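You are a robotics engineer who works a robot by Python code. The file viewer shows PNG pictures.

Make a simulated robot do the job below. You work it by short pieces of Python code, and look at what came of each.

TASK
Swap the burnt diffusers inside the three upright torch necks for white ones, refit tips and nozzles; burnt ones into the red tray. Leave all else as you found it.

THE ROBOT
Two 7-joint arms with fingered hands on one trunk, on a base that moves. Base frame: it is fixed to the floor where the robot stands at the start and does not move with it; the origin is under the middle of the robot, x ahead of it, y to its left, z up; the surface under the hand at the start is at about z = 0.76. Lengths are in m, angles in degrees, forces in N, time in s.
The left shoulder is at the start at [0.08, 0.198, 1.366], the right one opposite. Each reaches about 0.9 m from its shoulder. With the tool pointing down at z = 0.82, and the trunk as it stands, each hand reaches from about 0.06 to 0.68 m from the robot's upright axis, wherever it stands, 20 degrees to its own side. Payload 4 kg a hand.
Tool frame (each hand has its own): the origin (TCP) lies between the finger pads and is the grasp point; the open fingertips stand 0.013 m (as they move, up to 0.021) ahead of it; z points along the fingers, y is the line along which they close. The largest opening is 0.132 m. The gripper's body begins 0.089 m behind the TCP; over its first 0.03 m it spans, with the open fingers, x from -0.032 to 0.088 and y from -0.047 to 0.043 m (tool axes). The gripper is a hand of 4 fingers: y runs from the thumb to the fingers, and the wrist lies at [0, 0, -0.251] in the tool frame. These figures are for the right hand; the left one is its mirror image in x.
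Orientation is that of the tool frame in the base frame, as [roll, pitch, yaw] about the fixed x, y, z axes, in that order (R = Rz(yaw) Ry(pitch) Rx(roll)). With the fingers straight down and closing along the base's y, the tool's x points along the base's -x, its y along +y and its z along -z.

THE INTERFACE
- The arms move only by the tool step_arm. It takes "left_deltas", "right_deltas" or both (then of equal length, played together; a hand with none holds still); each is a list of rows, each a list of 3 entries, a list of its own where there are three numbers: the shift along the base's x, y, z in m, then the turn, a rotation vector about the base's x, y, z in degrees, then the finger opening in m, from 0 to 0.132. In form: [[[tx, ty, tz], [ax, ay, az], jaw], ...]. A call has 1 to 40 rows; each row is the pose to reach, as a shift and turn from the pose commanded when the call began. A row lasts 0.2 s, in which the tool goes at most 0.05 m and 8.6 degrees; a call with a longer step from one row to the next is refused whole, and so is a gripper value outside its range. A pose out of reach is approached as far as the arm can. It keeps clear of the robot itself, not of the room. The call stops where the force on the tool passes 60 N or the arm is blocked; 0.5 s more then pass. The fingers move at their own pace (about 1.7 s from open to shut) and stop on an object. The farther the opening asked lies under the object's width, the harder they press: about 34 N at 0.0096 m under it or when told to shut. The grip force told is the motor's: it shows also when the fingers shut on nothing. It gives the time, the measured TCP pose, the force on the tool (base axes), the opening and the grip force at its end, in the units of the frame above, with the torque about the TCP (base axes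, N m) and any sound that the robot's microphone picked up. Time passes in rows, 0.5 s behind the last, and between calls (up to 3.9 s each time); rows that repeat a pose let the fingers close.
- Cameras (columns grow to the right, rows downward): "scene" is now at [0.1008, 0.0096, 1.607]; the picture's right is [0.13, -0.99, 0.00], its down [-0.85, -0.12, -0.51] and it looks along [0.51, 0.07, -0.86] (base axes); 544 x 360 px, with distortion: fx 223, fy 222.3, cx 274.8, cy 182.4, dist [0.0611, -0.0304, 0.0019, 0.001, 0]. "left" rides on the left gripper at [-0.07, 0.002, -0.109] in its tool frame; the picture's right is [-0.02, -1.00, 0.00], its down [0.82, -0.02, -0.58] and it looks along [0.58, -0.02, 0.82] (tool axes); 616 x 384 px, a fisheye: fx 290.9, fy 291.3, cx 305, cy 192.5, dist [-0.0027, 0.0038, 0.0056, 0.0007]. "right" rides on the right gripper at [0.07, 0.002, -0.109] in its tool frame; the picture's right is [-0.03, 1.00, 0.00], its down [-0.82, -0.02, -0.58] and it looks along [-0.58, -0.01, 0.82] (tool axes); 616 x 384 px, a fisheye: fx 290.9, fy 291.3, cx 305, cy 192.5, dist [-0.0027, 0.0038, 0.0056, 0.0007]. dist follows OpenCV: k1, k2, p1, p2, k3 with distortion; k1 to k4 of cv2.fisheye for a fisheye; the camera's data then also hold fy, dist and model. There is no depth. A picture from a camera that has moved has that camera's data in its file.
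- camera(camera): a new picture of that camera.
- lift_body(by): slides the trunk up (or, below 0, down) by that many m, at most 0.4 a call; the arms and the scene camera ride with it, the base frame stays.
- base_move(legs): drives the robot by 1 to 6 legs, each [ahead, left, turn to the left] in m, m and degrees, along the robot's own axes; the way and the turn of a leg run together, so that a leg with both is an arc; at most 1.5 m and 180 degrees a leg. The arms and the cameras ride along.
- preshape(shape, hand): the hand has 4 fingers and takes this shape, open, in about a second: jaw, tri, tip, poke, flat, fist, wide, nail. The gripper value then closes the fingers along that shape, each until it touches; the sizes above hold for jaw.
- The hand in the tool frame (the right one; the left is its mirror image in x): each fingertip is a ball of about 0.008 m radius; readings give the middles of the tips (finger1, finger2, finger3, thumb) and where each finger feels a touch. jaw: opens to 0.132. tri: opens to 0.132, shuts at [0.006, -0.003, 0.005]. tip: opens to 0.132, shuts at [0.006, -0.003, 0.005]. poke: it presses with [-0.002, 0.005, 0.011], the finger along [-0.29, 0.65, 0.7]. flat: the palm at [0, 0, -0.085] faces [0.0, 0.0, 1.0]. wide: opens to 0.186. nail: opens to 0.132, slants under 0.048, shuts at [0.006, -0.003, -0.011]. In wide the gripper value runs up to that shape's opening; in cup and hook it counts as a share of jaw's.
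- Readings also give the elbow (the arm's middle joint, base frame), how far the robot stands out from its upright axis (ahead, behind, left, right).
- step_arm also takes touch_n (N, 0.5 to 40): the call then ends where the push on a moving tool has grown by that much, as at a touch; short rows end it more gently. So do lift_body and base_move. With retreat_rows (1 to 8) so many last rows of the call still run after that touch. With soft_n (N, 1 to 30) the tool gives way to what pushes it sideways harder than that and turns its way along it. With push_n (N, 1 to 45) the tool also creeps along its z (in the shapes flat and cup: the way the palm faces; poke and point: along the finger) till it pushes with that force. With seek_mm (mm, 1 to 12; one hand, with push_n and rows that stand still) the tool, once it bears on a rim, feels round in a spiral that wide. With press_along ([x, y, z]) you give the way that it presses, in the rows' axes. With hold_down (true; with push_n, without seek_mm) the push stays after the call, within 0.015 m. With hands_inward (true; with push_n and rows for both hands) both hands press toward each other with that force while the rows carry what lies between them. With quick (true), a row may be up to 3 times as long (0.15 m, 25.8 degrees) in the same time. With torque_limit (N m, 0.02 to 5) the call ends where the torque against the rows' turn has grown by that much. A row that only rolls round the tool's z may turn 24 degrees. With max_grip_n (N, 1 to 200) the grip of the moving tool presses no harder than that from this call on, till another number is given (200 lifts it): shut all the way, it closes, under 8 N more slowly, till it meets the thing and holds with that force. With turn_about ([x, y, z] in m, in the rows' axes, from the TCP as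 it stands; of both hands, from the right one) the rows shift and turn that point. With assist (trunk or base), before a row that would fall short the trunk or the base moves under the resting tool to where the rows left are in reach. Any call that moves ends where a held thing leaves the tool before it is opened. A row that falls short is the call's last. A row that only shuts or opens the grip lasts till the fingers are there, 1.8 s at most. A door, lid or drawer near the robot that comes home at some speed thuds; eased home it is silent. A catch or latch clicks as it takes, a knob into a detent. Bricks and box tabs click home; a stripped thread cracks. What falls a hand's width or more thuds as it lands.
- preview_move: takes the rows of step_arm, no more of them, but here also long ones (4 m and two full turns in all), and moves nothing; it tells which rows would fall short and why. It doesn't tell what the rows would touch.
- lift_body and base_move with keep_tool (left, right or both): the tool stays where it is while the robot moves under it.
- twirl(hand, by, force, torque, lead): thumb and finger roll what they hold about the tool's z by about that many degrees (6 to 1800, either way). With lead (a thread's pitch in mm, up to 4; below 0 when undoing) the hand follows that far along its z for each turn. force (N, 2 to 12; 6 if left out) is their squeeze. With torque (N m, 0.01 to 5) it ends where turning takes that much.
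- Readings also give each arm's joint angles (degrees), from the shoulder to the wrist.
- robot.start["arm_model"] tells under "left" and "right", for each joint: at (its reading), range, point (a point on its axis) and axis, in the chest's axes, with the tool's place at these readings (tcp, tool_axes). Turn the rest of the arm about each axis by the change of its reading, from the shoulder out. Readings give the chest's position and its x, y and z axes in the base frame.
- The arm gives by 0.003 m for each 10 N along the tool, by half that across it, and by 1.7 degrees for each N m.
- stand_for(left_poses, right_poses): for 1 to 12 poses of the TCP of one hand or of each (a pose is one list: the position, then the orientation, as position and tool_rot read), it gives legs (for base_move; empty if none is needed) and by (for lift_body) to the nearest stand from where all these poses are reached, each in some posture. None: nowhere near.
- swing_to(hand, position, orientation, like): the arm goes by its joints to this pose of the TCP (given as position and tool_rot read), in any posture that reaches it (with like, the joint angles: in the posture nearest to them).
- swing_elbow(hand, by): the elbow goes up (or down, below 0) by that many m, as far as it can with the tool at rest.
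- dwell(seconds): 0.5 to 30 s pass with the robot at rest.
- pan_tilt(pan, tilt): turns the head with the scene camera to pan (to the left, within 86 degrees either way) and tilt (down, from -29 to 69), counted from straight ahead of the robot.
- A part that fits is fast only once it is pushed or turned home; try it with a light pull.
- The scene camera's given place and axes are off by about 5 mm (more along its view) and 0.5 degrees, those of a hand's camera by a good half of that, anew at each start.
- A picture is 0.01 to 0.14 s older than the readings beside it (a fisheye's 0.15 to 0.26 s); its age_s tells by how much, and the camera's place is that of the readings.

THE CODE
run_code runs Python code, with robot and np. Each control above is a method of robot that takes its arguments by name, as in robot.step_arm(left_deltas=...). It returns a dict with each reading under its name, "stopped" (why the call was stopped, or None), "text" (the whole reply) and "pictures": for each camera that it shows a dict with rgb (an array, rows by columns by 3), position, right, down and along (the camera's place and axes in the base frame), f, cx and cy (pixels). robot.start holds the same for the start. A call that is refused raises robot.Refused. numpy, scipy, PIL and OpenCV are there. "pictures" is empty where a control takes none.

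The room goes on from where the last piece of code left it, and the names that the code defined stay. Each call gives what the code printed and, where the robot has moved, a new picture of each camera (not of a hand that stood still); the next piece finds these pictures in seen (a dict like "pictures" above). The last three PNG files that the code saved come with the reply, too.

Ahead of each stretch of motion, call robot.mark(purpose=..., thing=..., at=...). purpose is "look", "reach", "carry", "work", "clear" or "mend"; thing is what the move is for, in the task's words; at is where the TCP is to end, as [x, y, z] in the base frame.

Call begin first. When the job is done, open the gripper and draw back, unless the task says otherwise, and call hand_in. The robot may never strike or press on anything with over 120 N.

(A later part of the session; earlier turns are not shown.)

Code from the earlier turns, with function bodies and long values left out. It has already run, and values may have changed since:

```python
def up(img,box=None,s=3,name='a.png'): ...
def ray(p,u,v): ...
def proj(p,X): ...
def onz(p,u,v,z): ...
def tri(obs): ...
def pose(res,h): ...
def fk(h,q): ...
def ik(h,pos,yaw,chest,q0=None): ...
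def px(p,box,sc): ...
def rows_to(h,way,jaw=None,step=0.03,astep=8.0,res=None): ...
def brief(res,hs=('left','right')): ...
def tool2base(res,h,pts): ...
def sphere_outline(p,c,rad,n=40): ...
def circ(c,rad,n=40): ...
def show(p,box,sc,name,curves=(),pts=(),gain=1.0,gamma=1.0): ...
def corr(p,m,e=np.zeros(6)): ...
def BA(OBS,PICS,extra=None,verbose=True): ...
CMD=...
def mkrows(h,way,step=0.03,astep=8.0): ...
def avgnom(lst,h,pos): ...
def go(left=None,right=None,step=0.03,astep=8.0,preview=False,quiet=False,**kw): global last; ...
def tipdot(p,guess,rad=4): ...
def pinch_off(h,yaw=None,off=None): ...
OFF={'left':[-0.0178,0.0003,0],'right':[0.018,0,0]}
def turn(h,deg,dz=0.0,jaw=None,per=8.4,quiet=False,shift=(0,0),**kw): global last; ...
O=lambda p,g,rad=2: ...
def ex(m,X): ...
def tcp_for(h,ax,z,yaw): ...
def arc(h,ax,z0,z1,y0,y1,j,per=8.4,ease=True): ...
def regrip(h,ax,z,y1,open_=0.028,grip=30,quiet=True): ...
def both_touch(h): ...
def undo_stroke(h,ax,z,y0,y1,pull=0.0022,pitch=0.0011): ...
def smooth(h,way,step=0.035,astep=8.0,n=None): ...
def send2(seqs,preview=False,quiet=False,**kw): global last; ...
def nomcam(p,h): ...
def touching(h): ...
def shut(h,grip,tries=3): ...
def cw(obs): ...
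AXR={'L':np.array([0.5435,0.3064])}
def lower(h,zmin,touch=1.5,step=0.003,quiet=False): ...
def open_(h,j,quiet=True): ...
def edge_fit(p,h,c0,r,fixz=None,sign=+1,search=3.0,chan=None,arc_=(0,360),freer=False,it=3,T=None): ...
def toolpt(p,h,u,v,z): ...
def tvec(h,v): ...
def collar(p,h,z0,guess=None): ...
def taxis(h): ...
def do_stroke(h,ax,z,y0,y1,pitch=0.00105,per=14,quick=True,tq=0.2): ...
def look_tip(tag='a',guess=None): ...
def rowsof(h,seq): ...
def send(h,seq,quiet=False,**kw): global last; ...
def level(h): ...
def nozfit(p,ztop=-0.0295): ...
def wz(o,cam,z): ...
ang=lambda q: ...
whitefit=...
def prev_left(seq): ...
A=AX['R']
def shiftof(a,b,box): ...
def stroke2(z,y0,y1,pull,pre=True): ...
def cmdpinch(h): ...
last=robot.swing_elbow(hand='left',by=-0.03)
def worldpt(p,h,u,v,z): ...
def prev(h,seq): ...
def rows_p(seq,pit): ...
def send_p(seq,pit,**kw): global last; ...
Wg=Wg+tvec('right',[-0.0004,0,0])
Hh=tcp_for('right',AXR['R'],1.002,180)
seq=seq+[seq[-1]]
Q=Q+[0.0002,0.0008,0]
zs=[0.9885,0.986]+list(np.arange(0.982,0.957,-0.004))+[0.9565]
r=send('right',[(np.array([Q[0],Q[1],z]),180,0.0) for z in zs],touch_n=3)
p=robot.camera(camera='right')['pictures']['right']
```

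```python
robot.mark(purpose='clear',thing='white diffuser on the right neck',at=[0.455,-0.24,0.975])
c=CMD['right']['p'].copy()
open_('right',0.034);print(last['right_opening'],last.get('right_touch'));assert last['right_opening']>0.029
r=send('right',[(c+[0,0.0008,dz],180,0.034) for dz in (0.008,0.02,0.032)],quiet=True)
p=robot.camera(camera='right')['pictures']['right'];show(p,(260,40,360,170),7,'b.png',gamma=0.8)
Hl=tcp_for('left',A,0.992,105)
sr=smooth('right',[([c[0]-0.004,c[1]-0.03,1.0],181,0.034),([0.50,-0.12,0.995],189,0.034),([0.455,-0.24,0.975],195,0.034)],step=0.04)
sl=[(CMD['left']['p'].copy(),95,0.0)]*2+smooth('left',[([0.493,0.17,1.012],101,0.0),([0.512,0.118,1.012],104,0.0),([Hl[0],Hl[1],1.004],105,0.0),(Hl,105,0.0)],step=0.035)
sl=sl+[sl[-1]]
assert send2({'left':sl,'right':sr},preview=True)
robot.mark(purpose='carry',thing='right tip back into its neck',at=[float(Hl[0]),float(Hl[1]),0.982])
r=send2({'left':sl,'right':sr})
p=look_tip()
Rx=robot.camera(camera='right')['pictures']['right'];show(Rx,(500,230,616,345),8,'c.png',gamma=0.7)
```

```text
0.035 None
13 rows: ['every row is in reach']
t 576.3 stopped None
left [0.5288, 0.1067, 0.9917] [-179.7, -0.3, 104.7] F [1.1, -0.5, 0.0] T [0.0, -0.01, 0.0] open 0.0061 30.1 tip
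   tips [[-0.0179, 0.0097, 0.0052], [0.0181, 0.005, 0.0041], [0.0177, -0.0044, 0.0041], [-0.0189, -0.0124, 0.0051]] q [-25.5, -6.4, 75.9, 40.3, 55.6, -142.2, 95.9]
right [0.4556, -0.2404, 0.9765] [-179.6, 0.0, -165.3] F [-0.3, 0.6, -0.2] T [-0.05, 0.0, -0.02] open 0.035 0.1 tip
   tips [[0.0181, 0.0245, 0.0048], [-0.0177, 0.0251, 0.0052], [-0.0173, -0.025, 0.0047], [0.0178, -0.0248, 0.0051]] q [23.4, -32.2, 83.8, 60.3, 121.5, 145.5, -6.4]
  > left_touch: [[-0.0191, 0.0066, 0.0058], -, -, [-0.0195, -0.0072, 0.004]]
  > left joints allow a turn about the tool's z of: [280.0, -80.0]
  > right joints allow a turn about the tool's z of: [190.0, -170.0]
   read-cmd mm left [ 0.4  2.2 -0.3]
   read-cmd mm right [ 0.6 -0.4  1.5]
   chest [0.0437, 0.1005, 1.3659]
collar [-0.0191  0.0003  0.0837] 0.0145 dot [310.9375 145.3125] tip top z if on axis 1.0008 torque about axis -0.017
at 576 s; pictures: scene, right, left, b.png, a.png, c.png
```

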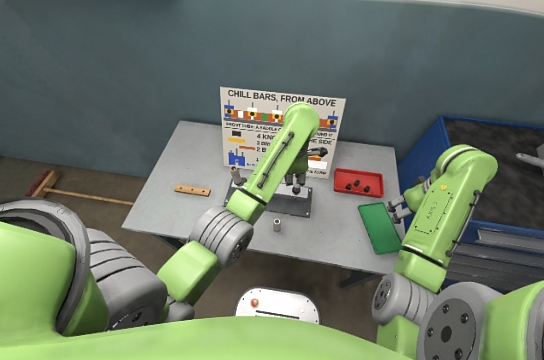

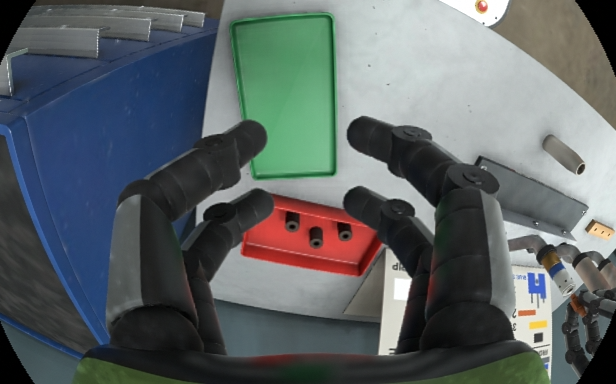

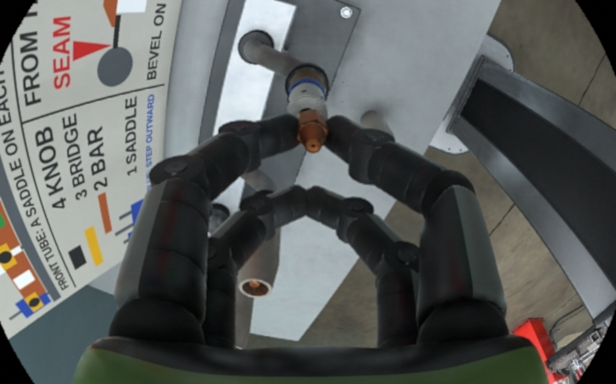

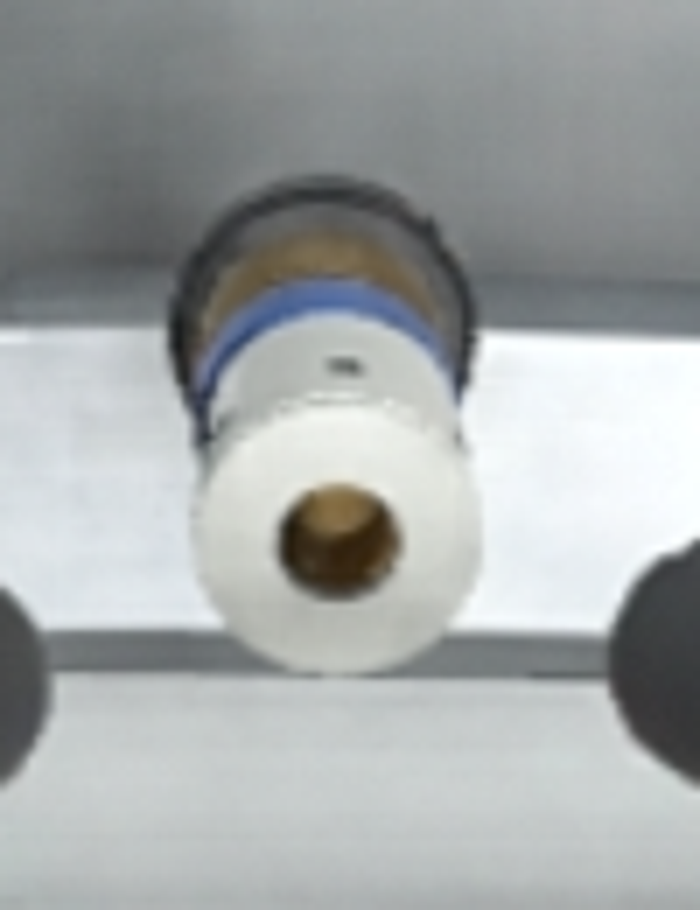

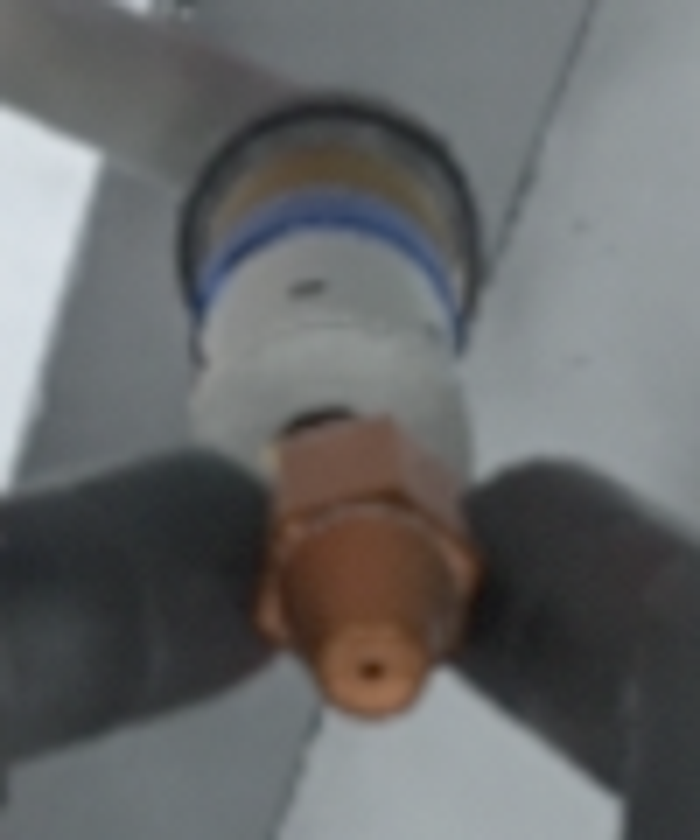

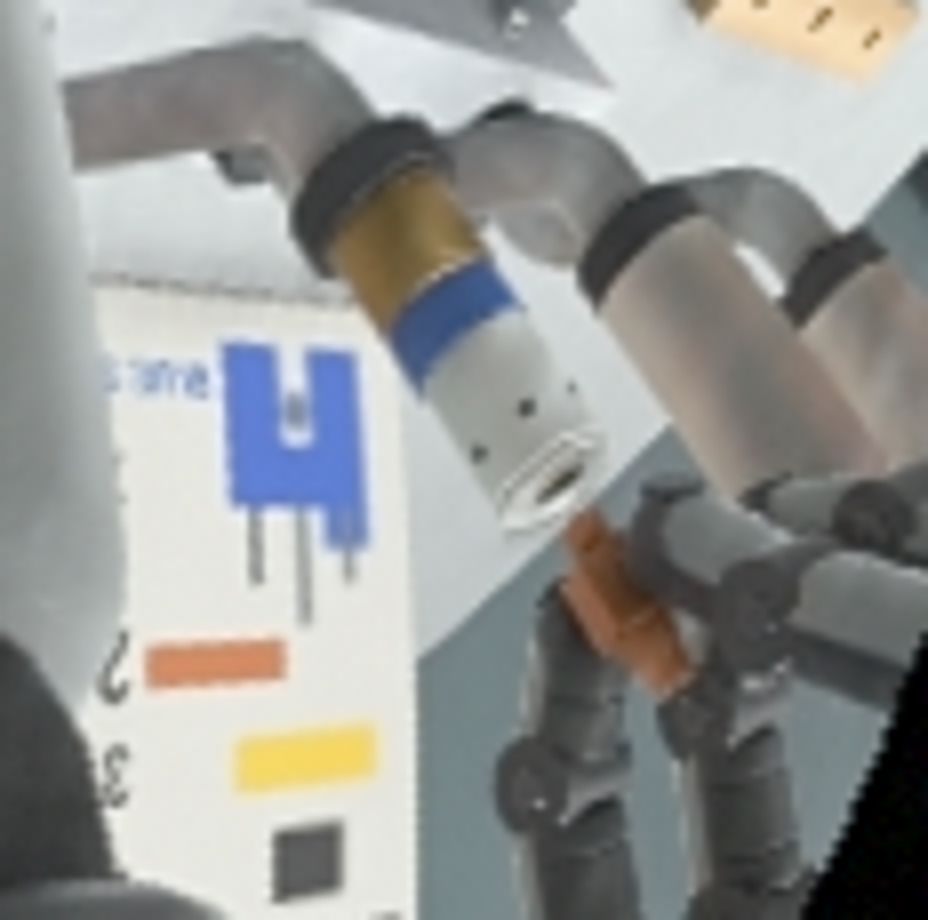

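```python
z0=last['left_position'][2]
print('dot',[toolpt(p,'left',310.94,145.3,z) for z in (-0.0105,-0.0115,-0.0125)])
cc,rc,e=collar(p,'left',z0)
ct,rt,e2=edge_fit(p,'left',[cc[0],cc[1],z0-0.964],0.01,fixz=z0-0.964,sign=0,arc_=(95,265),search=3);print('white top',ct,e2)
ch,rh,e3=edge_fit(p,'left',ct,0.00435,fixz=z0-0.964,sign=-1,arc_=(130,200),search=2);print('hole',ch,e3)
for uv in [(388,415),(272,447)]: print('hex bottom corner',toolpt(p,'left',260+uv[0]/7-0.43,50+uv[1]/7-0.43,0.014))
T=nomcam(p,'left');show(p,(275,70,345,160),11,'a.png',[proj(T,circ(ct,0.01)),proj(T,circ(ct,0.00435))],gamma=0.7)
```

```text
dot [array([-0.0198, -0.0009, -0.0105]), array([-0.0203, -0.0009, -0.0115]), array([-0.0208, -0.0008, -0.0125])]
white top [-0.0195  0.0006  0.0277] 0.2710618611254292
hole [-0.0198  0.0016  0.0277] 0.17835864832137488
hex bottom corner [-0.0258 -0.0029  0.014 ]
hex bottom corner [-0.0234  0.0044  0.014 ]
at 576 s; pictures: a.png
```

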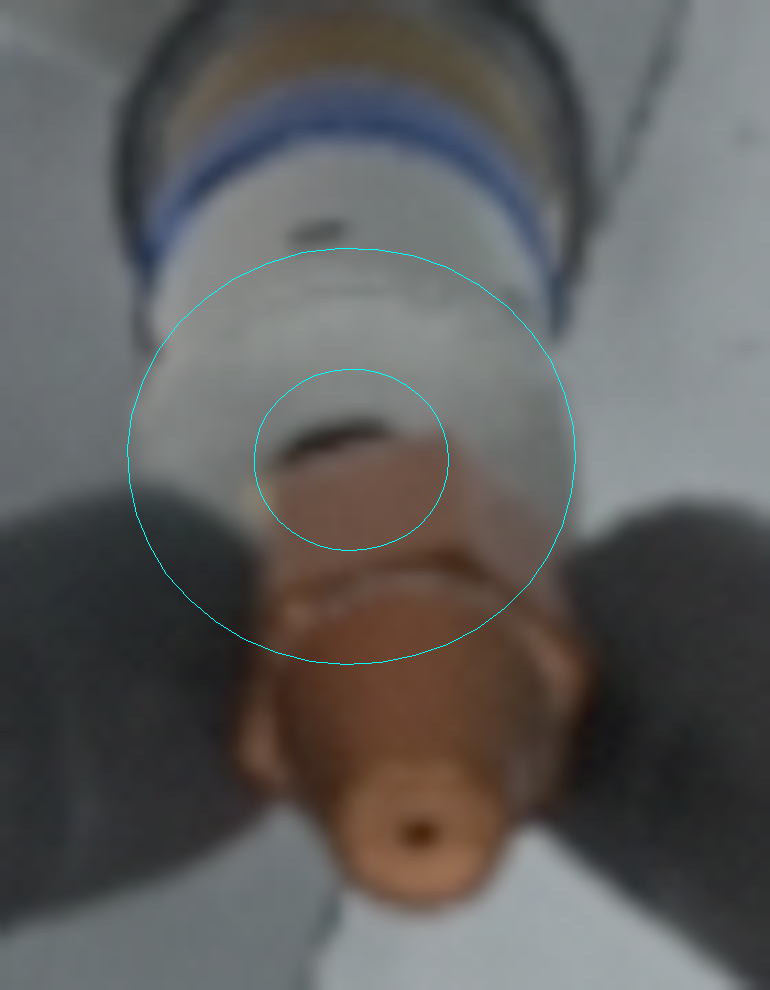

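```python
print('then (burnt):',toolpt(p,'left',308,89.1,0.0439)+[0.01,0,0],toolpt(p,'left',308,98.1,0.0439)+[0.00435,0,0])
print('now:',toolpt(p,'left',306,96.4,0.0277)+[0.01,0,0],toolpt(p,'left',306,107.7,0.0277)+[0.00435,0,0])
ch,rh,e3=edge_fit(p,'left',[-0.0174,0.0006,z0-0.964],0.00435,fixz=z0-0.964,sign=-1,arc_=(130,195),search=1.5);print('hole',ch,e3)
cb,rb,e4=edge_fit(p,'left',[-0.018,0.0006,z0-0.94],0.01,fixz=z0-0.94,sign=1,arc_=(110,250),search=2.5,chan=(1,0,0));print('white bottom',cb,e4)
cr,rr,e5=edge_fit(p,'left',[-0.018,0.0006,z0-0.93],0.0105,fixz=z0-0.93,sign=1,arc_=(110,250),search=2.5,chan=(-1,0,1));print('ring bottom',cr,e5)
print(collar(p,'left',z0))
show(p,(275,55,345,145),11,'a.png',[proj(T,circ(ch,0.01)),proj(T,circ(ch,0.00435)),proj(T,circ(cb,0.01)),proj(T,circ(cc,rc))],gamma=0.7)
```

```text
then (burnt): [-0.0166 -0.      0.0439] [-0.0171 -0.0002  0.0439]
now: [-0.0173  0.0011  0.0277] [-0.0171  0.0009  0.0277]
hole [-0.0172  0.0004  0.0277] 0.057580376099997284
white bottom [-0.0184  0.0007  0.0517] 0.0358481313726689
ring bottom [-0.019   0.0008  0.0617] 0.040671661613591106
(array([-0.0191,  0.0003,  0.0837]), np.float64(0.014477818974451618), 0.24605442527359805)
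at 576 s; pictures: a.png
```

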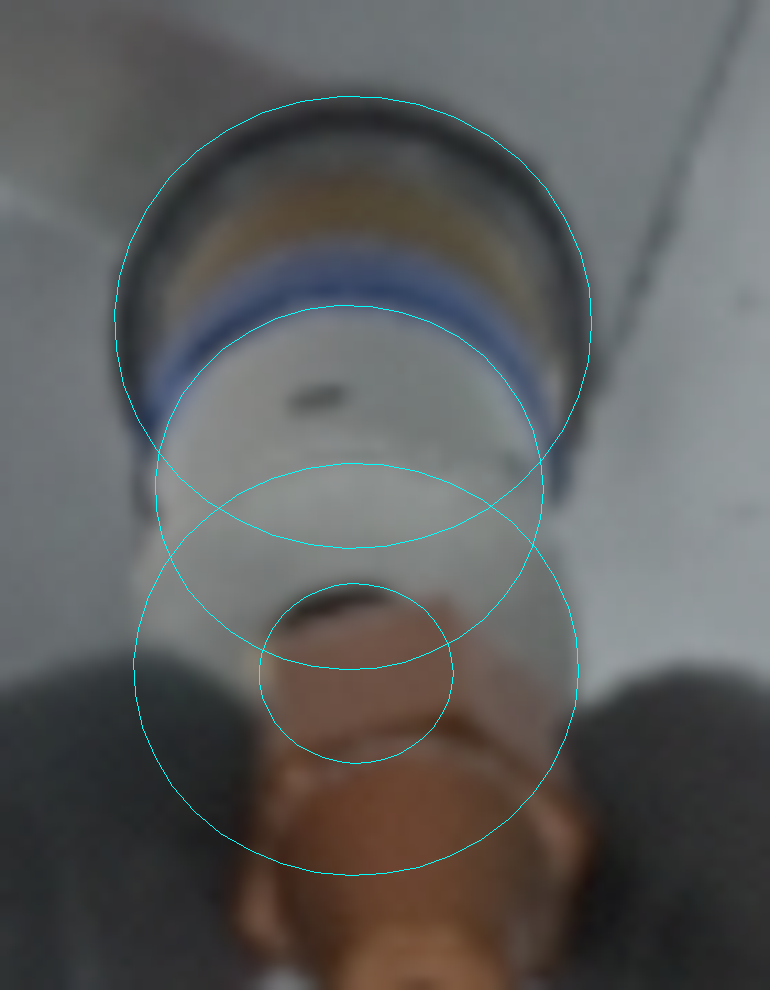

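```python
def hexc(a,b,z):
    P1,P2=[toolpt(p,'left',260+uv[0]/7-0.43,50+uv[1]/7-0.43,z)[:2] for uv in (a,b)]
    d=P2-P1;n=np.array([d[1],-d[0]]);n/=np.linalg.norm(n);n=n*np.sign(n[0])
    return (P1+P2)/2+n*0.0065,np.linalg.norm(d)
print('on axis: bottom',hexc((375,428),(272,468),0.014),'top',hexc((380,518),(278,552),0.001),'dot',toolpt(p,'left',310.94,148.3,-0.0115))
print('now: bottom',hexc((388,415),(272,447),0.014),'top',hexc((398,497),(280,522),0.001),'dot',toolpt(p,'left',310.94,145.3,-0.0115))
```

```text
on axis: bottom (array([-0.0175, -0.0015]), np.float64(0.007062347802892911)) top (array([-0.0168, -0.0016]), np.float64(0.0062599941996979306)) dot [-0.0191 -0.0009 -0.0115]
now: bottom (array([-0.0184, -0.0013]), np.float64(0.007623297388744736)) top (array([-0.0182, -0.0014]), np.float64(0.006940710107754495)) dot [-0.0203 -0.0009 -0.0115]
at 576 s; pictures: none, as the robot has not moved
```

```python
Q=CMD['left']['p']+tvec('left',[0.0015,0.0012,0])
r=send('left',[(np.array([Q[0],Q[1],z]),105,0.0) for z in (0.9905,0.989,0.988)],touch_n=2.5)
p=look_tip();z0=last['left_position'][2]
cb,rb,e4=edge_fit(p,'left',[-0.0195,-0.0004,z0-0.94],0.01,fixz=z0-0.94,sign=1,arc_=(110,250),search=2.5,chan=(1,0,0));print('white bottom',cb,e4)
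Rx=robot.camera(camera='right')['pictures']['right'];show(Rx,(535,260,616,335),11,'c.png',gamma=0.7)
```

```text
t 577.3 stopped None
left [0.5308, 0.1081, 0.9873] [-179.7, -0.3, 104.7] F [-0.6, -0.8, 0.4] T [0.02, -0.01, 0.02] open 0.0061 29.5 tip
   tips [[-0.0179, 0.0097, 0.0052], [0.0181, 0.005, 0.0041], [0.0177, -0.0044, 0.0041], [-0.0189, -0.0124, 0.0051]] q [-25.3, -6.3, 75.0, 40.7, 54.9, -141.3, 94.9]
  > left_touch: [[-0.0186, 0.0064, 0.0056], -, -, [-0.0184, -0.008, 0.0046]]
  > left joints allow a turn about the tool's z of: [280.0, -80.0]
   read-cmd mm [ 1.7  1.8 -0.7] cmd [0.5291 0.1063 0.988 ] 105 mean None
collar [-0.0218 -0.0015  0.0793] 0.0144 dot [310.9375 145.1875] tip top z if on axis 1.0017 torque about axis 0.035
white bottom [-0.0213 -0.0011  0.0473] 0.049942970727765545
at 577 s; pictures: scene, left, a.png, c.png
```

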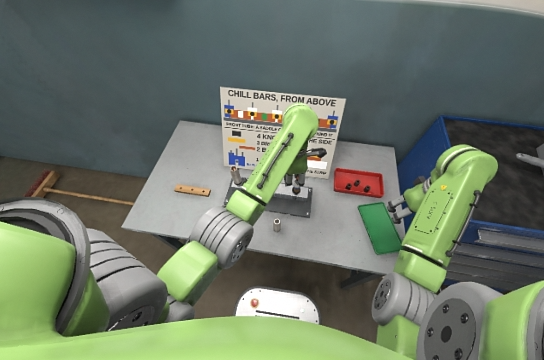

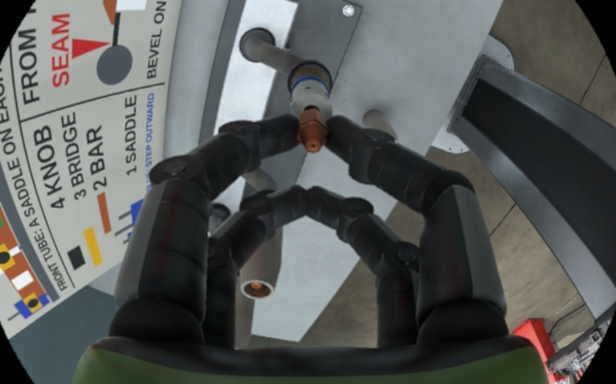

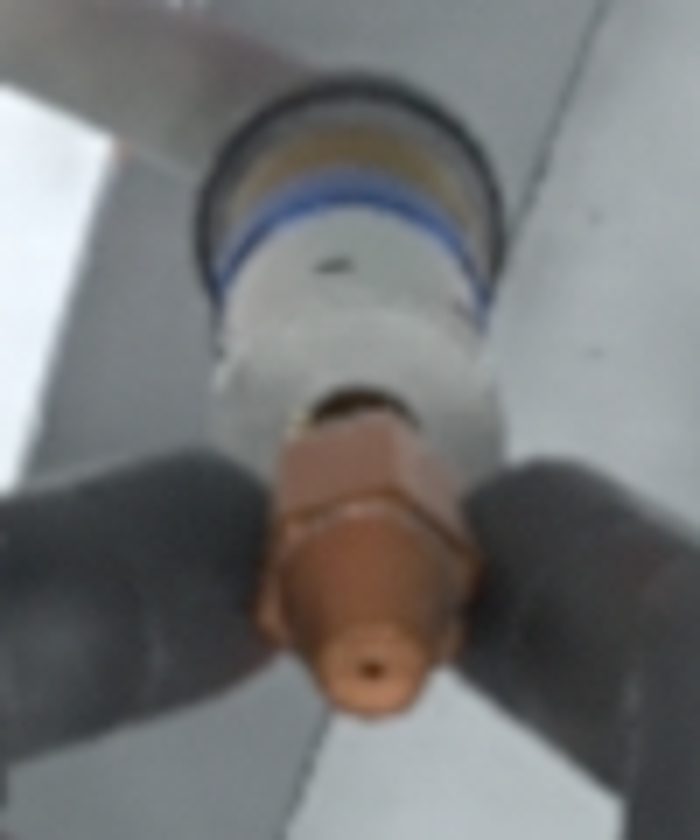

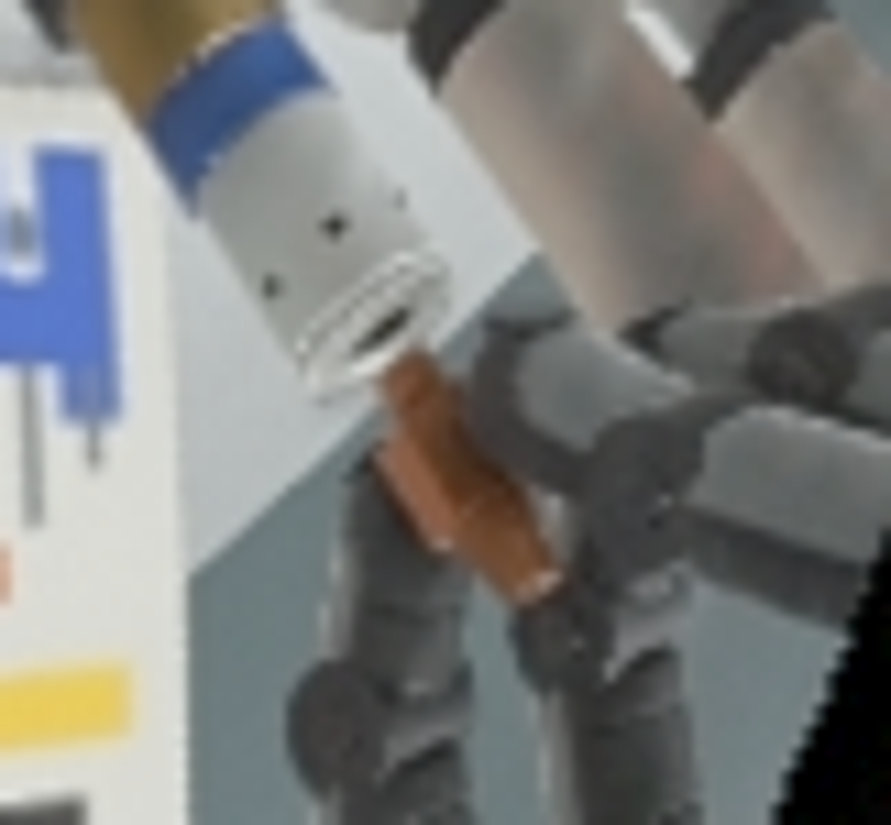

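```python
Q=CMD['left']['p']+tvec('left',[-0.0008,-0.0003,0])
r=send('left',[(np.array([Q[0],Q[1],z]),105,0.0) for z in np.arange(0.9872,0.9775,-0.0013)],touch_n=2.5)
p=look_tip();z0=last['left_position'][2]
Rx=robot.camera(camera='right')['pictures']['right'];show(Rx,(535,260,616,335),11,'c.png',gamma=0.7)
```

```text
t 578.9 stopped stopped in row 5 (left hand): the force on the tool changed by as much as was asked; the commanded pose now lies on the row's line, as far along as the tool got
left [0.5302, 0.1068, 0.9819] [-179.7, -0.4, 104.8] F [-0.7, 0.6, -0.9] T [0.01, -0.01, -0.01] open 0.0062 29.8 tip
   tips [[-0.0179, 0.0097, 0.0052], [0.0181, 0.005, 0.0041], [0.0177, -0.0044, 0.0041], [-0.0189, -0.0124, 0.0051]] q [-25.4, -6.4, 74.3, 41.0, 54.3, -140.5, 94.4]
  > left_touch: [[-0.0191, 0.0052, 0.0042], -, -, [-0.0187, -0.0076, 0.0045]]
  > left joints allow a turn about the tool's z of: [280.0, -90.0]
  > stopped in row 5 (left hand): the force on the tool changed by as much as was asked; the commanded pose now lies on the row's line, as far along as the tool got
   read-cmd mm [ 1.1  1.4 -0.1] cmd [0.5291 0.1054 0.982 ] 105 mean None
collar [-0.0206 -0.001   0.0739] 0.0146 dot [310.9375 145.0625] tip top z if on axis 0.9937 torque about axis -0.0
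at 579 s; pictures: scene, left, a.png, c.png
```

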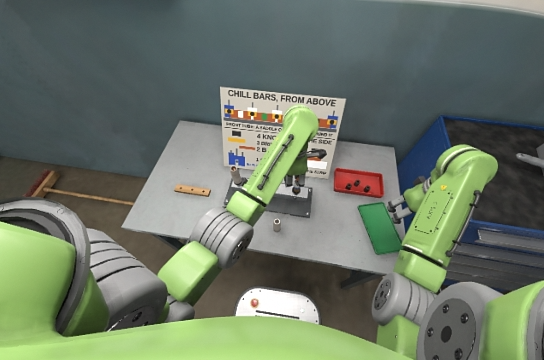

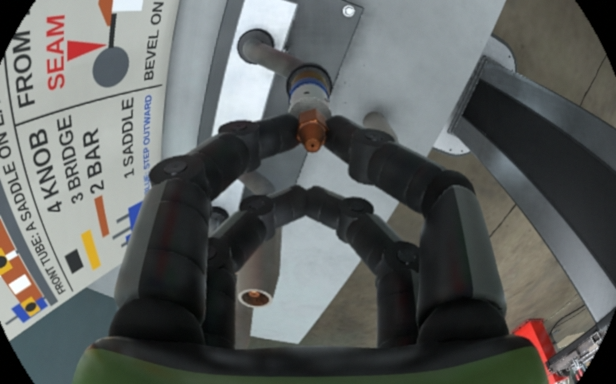

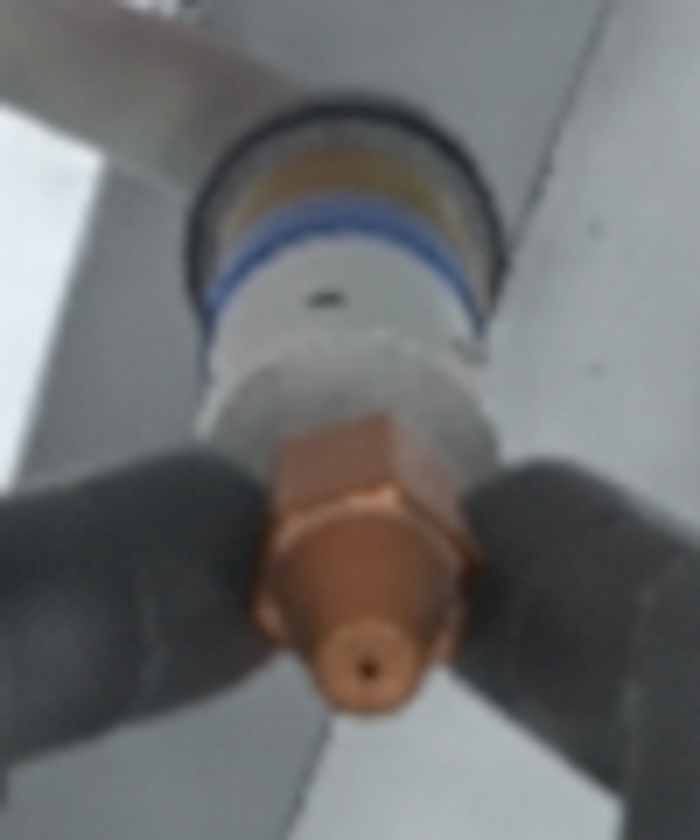

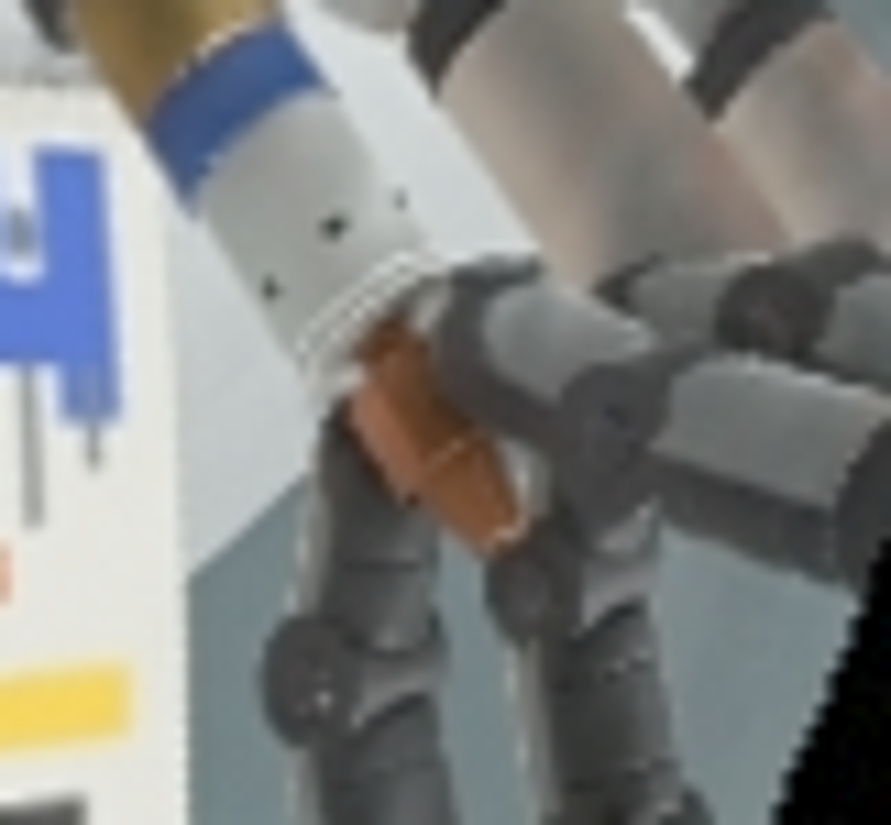

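```python
OFF['left']=[-0.0195,-0.0006,0]
robot.mark(purpose='work',thing='screw the right tip in',at=[float(x) for x in tcp_for('left',A,0.979,-130)])
z=CMD['left']['p'][2]
seq=arc('left',A,z,z,105,-168,0.0,per=8.4);print(len(seq),seq[0][0]-CMD['left']['p'])
r=send('left',seq,push_n=3,torque_limit=0.25)
p=look_tip()
Rx=robot.camera(camera='right')['pictures']['right'];show(Rx,(535,260,616,335),11,'c.png',gamma=0.7)
```

```text
35 [0.0013 0.0003 0.    ]
t 586.4 stopped None
left [0.5128, 0.0827, 0.98] [-179.5, 0.1, -168.4] F [-2.9, -0.2, 2.2] T [0.02, 0.02, 0.01] open 0.0067 30.0 tip
   tips [[-0.0179, 0.0097, 0.0052], [0.0181, 0.005, 0.0041], [0.0177, -0.0044, 0.0041], [-0.0176, -0.0114, 0.0034]] q [-28.7, 2.9, 46.6, 69.2, 75.8, -165.1, -154.0]
  > left_touch: [[-0.0183, 0.0062, 0.0056], -, -, [-0.0196, -0.0079, 0.0041]]
  > left joints allow a turn about the tool's z of: [10.0, -360.0]
   read-cmd mm [-1.4 -0.3  0.9] cmd [0.5142 0.083  0.9791] -168.0 mean None
collar [-0.0206 -0.0004  0.072 ] 0.0146 dot [310.9375 145.1875] tip top z if on axis 0.9919 torque about axis 0.004
at 586 s; pictures: scene, left, a.png, c.png
```

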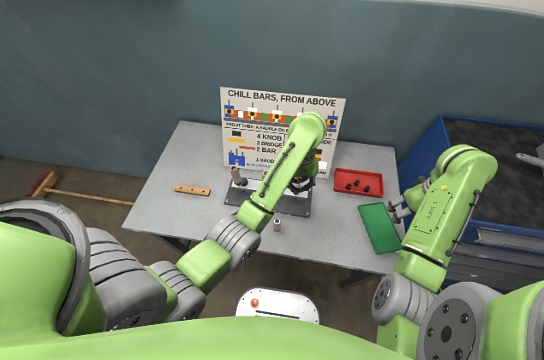

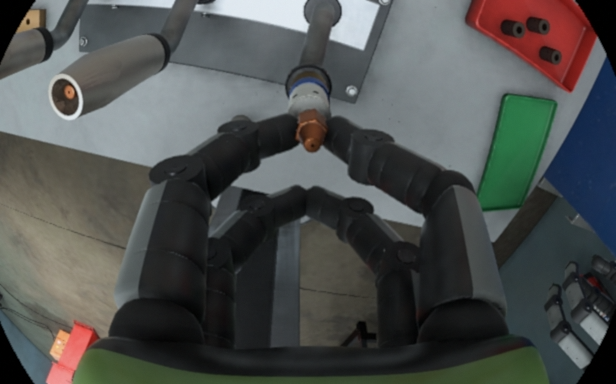

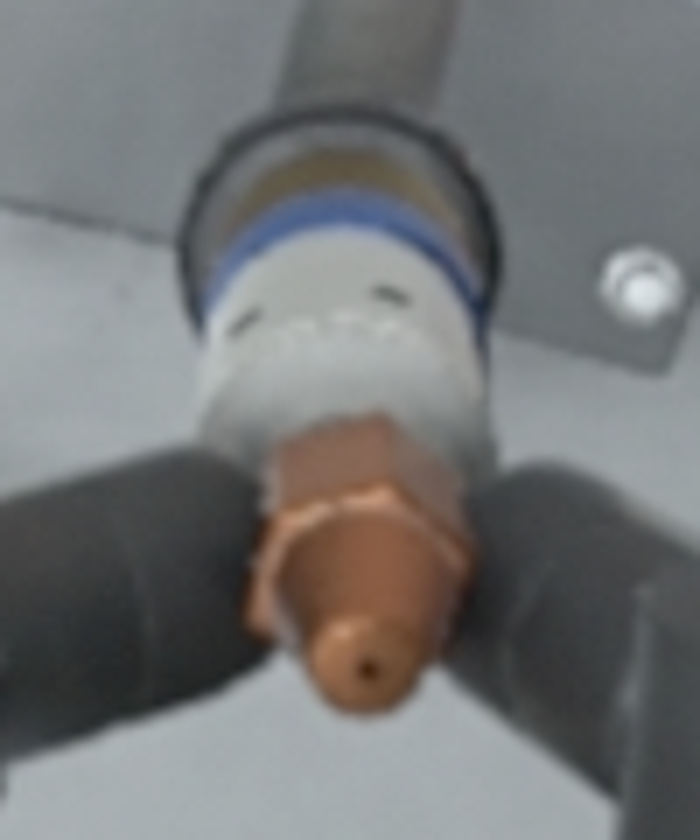

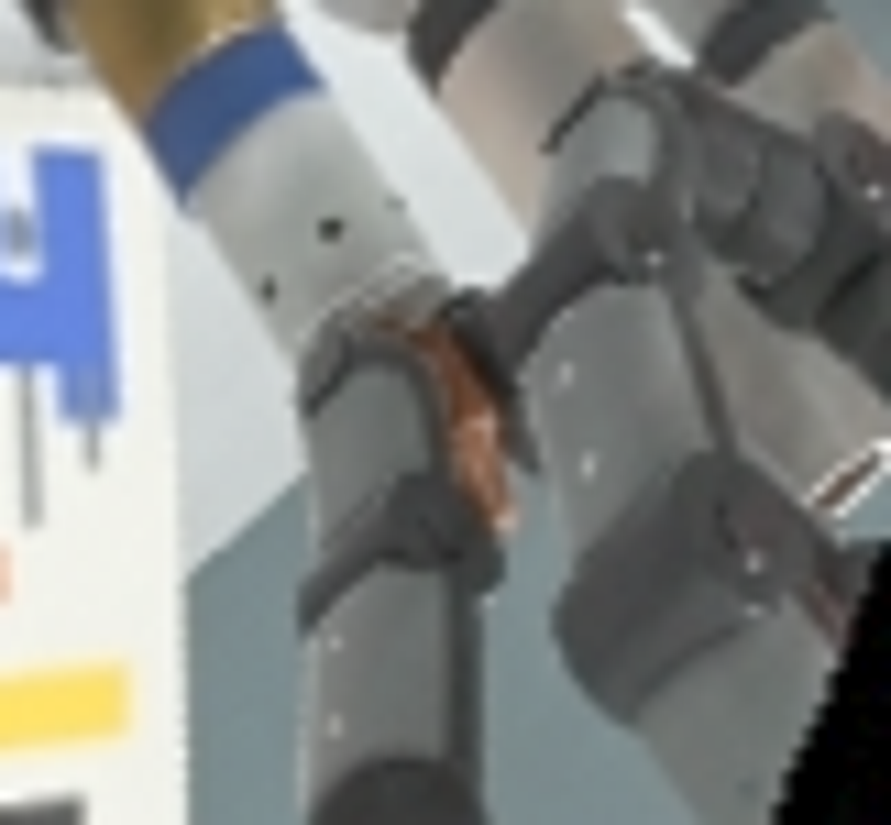

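```python
c=CMD['left']['p'].copy()
r=send('left',[(c+[0,0,dz],-168,0.0) for dz in (0.002,0.004,0.004,0.004)])
print(cmdpinch('left'),CMD['left']['p'])
```

```text
t 587.7 stopped None
left [0.5129, 0.0827, 0.9805] [-179.6, -0.3, -168.4] F [-4.2, -1.3, -2.9] T [0.02, 0.05, 0.0] open 0.0067 29.7 tip
   tips [[-0.0179, 0.0097, 0.0052], [0.0181, 0.005, 0.0041], [0.0177, -0.0044, 0.0041], [-0.0176, -0.0114, 0.0034]] q [-28.7, 2.7, 47.8, 68.0, 75.8, -165.0, -154.1]
  > left_touch: [[-0.0183, 0.0059, 0.0052], -, -, [-0.0189, -0.0085, 0.0043]]
  > left joints allow a turn about the tool's z of: [10.0, -350.0]
   read-cmd mm [-1.3 -0.3 -2.6] cmd [0.5142 0.083  0.9831] -168 mean [-4.2, -0.58, -2.65]
[0.5138 0.0838 0.9839] [0.5142 0.083  0.9831]
at 588 s; pictures: scene
```

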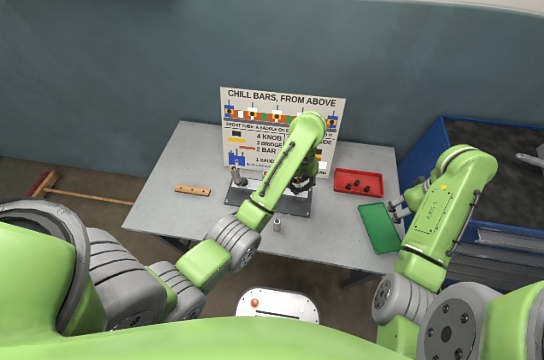

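```python
CMD['left']['p'][2]=0.9851;OFF['left']=[-0.0187,0.0001,0]
def stroke3(z,y0,y1,per=14,quick=True,tq=0.2):
    regrip('left',A,z,y0)
    if not touching('left') or last['left_finger_force']<20: send('left',[(CMD['left']['p'],y0,0.0)]*2,quiet=True)
    assert touching('left'),last['text']
    print('grip',last['left_opening'],last['left_touch'],last['left_ft_force'],'q',last['left_joint angles'],np.round((np.array(last['left_position'])-CMD['left']['p'])*1000,1))
    assert np.hypot(*last['left_ft_force'][:2])<8
    dz=0.00105*(y1-y0)/360
    send('left',arc('left',A,z,z+dz-0.0003,y0,y1,0.0,per=per),torque_limit=tq,**(dict(quick=True) if quick else {}))
    return z+dz
z=stroke3(0.9815,120,-120)
p=look_tip('b')
if not last['stopped'] and np.hypot(*last['left_ft_force'][:2])<8:
    z=stroke3(z,120,-120);p=look_tip('a')
print(z,last['chest position'])
```

```text
grip 0.0081 [[-0.0188, 0.0063, 0.0044], None, None, [-0.019, -0.0067, 0.0021]] [1.3, 0.8, 0.2] q [-25.9, -10.2, 87.3, 26.3, 47.6, -130.6, 103.3] [ 0.   1.6 -2.2]
t 599.2 stopped None
left [0.5224, 0.0685, 0.9783] [-179.5, -0.5, -120.4] F [-5.1, -5.2, 0.4] T [-0.1, 0.1, 0.07] open 0.0077 29.7 tip
   tips [[-0.0176, 0.0105, 0.0041], [0.0177, 0.0036, 0.0052], [0.0181, -0.0055, 0.0054], [-0.0177, -0.0104, 0.0026]] q [-29.7, 2.0, 54.8, 57.3, 62.3, -150.0, -118.7]
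  > left_touch: [[-0.02, 0.0065, 0.0035], -, -, [-0.0203, -0.0068, 0.0035]]
  > left joints allow a turn about the tool's z of: [60.0, -310.0]
   read-cmd mm [-1.7 -1.8 -2.2] cmd [0.5241 0.0703 0.9805] -120.0 mean None
collar [-0.0217 -0.0001  0.0703] 0.0147 dot [309.6875 144.1875] tip top z if on axis 0.9917 torque about axis 0.035
grip 0.0094 [[-0.0194, 0.0064, 0.0029], None, None, [-0.0192, -0.0072, 0.0033]] [-0.5, 1.0, -0.2] q [-26.0, -9.9, 86.2, 26.8, 47.0, -130.0, 102.9] [-0.2  1.1 -2.5]
t 611.1 stopped None
left [0.5229, 0.0687, 0.9786] [-179.6, -0.3, -120.3] F [-3.3, -2.8, 1.0] T [0.04, 0.05, 0.03] open 0.0094 30.2 tip
   tips [[-0.018, 0.0109, 0.0031], [0.0181, 0.0032, 0.0041], [0.0177, -0.0046, 0.0041], [-0.0169, -0.0118, 0.0036]] q [-29.6, 2.3, 53.6, 57.7, 61.8, -149.5, -119.2]
  > left_touch: [[-0.0188, 0.0069, 0.0043], -, -, [-0.0189, -0.0068, 0.0027]]
  > left joints allow a turn about the tool's z of: [60.0, -310.0]
   read-cmd mm [-1.2 -1.6 -1.2] cmd [0.5241 0.0703 0.9798] -120.0 mean None
collar [-0.0201 -0.0002  0.0706] 0.0146 dot [310.6875 147.0625] tip top z if on axis 0.9911 torque about axis 0.002
0.9801 [0.0424, 0.1013, 1.3727]
at 611 s; pictures: scene, left, b.png, a.png
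```

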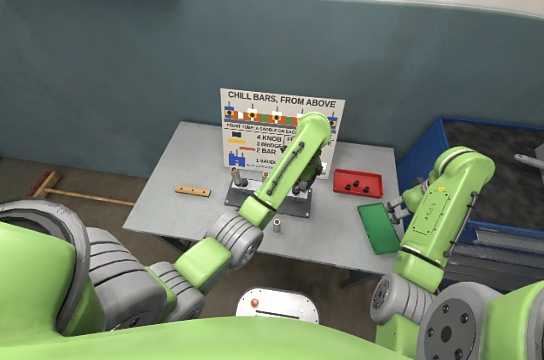

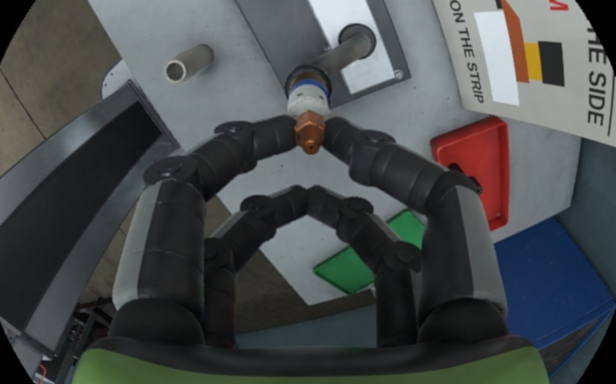

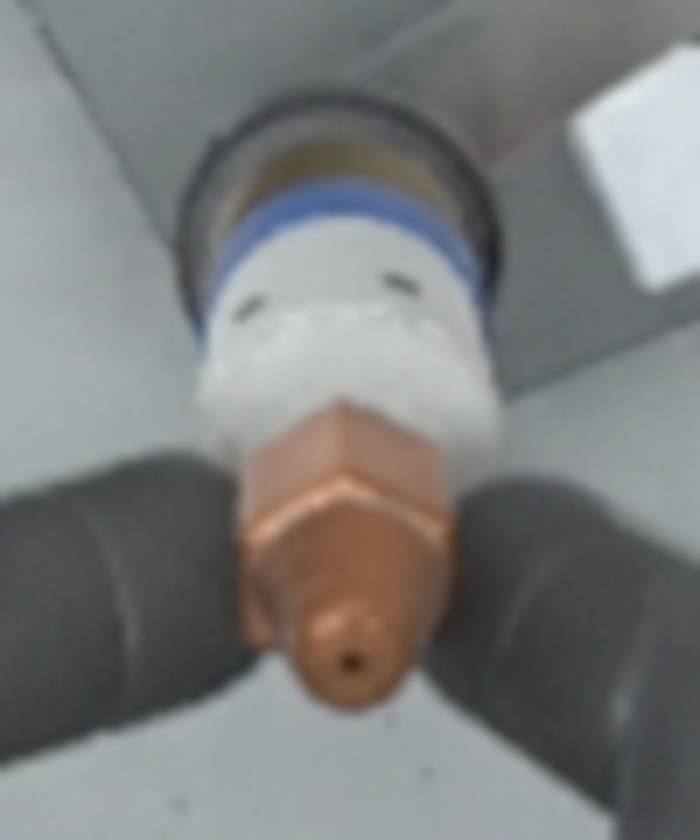

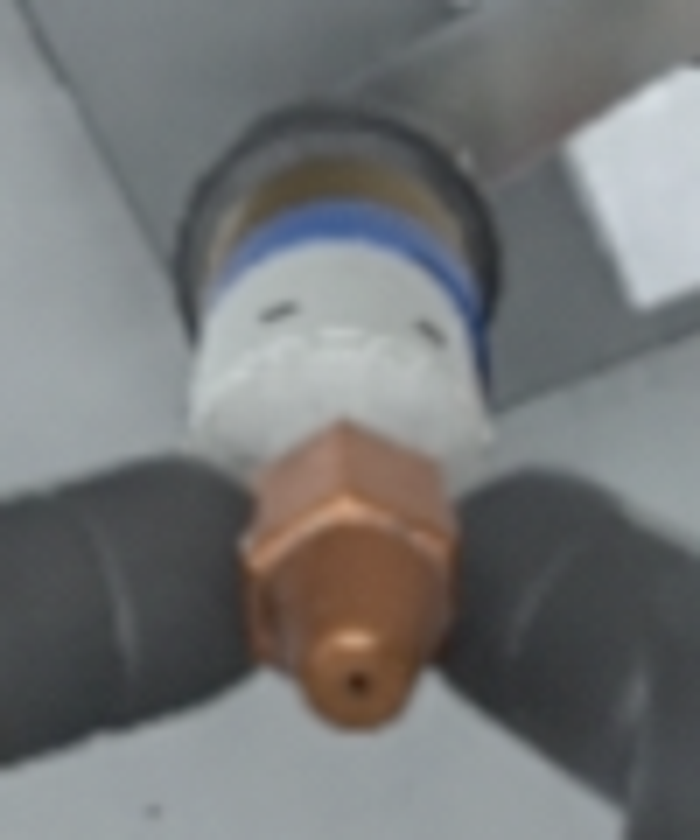

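```python
OFF['left']=[-0.0182,0.0,0]
z=stroke3(0.9808,120,-120)
p=look_tip('b')
if not last['stopped'] and np.hypot(*last['left_ft_force'][:2])<8:
    z=stroke3(0.9806,120,-120);p=look_tip('a')
print(z,last['chest position'])
```

```text
grip 0.0082 [[-0.0192, 0.0055, 0.0041], None, None, [-0.0187, -0.0077, 0.0037]] [-1.5, 1.4, -0.6] q [-25.9, -10.1, 86.7, 26.4, 46.8, -129.8, 102.3] [ 0.8  3.1 -1.6]
t 621.2 stopped None
left [0.5218, 0.0687, 0.9779] [-179.5, -0.3, -119.8] F [-3.9, -4.1, 1.1] T [-0.07, 0.03, 0.05] open 0.0082 30.0 tip
   tips [[-0.0181, 0.0104, 0.0044], [0.0182, 0.0042, 0.0053], [0.0187, -0.0034, 0.0035], [-0.0164, -0.0127, 0.0039]] q [-29.6, 2.5, 53.0, 58.9, 63.0, -151.0, -117.4]
  > left_touch: [[-0.0192, 0.0062, 0.0041], -, -, [-0.0179, -0.0076, 0.0032]]
  > left joints allow a turn about the tool's z of: [60.0, -310.0]
   read-cmd mm [-2.5 -2.  -1.9] cmd [0.5243 0.0707 0.9798] -120.0 mean None
collar [-0.0203 -0.0007  0.0699] 0.0147 dot [310.9375 146.8125] tip top z if on axis 0.9905 torque about axis 0.026
grip 0.0056 [[-0.0199, 0.0053, 0.0039], None, None, [-0.0205, -0.0081, 0.0036]] [-1.5, 0.0, 0.0] q [-25.8, -10.0, 84.8, 27.9, 46.9, -129.7, 102.2] [-0.4  2.5 -2.3]
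t 633.2 stopped None
left [0.523, 0.0686, 0.9772] [-179.7, -0.3, -120.5] F [-2.9, -8.1, -0.4] T [-0.04, 0.07, 0.0] open 0.005 29.4 tip
   tips [[-0.0184, 0.0118, 0.0037], [0.018, 0.0041, 0.0051], [0.0183, -0.0045, 0.0048], [-0.0183, -0.0112, 0.0047]] q [-29.5, 2.8, 52.1, 59.3, 63.0, -150.9, -118.2]
  > left_touch: [[-0.0195, 0.0071, 0.0061], -, -, [-0.0192, -0.0072, 0.0035]]
  > left joints allow a turn about the tool's z of: [60.0, -310.0]
   read-cmd mm [-1.3 -2.1 -2.4] cmd [0.5243 0.0707 0.9796] -120.0 mean None
collar [-0.0204 -0.      0.0692] 0.0146 dot [309.9375 145.5625] tip top z if on axis 0.9891 torque about axis 0.028
0.9799 [0.044, 0.0994, 1.3725]
at 633 s; pictures: scene, left, b.png, a.png
```

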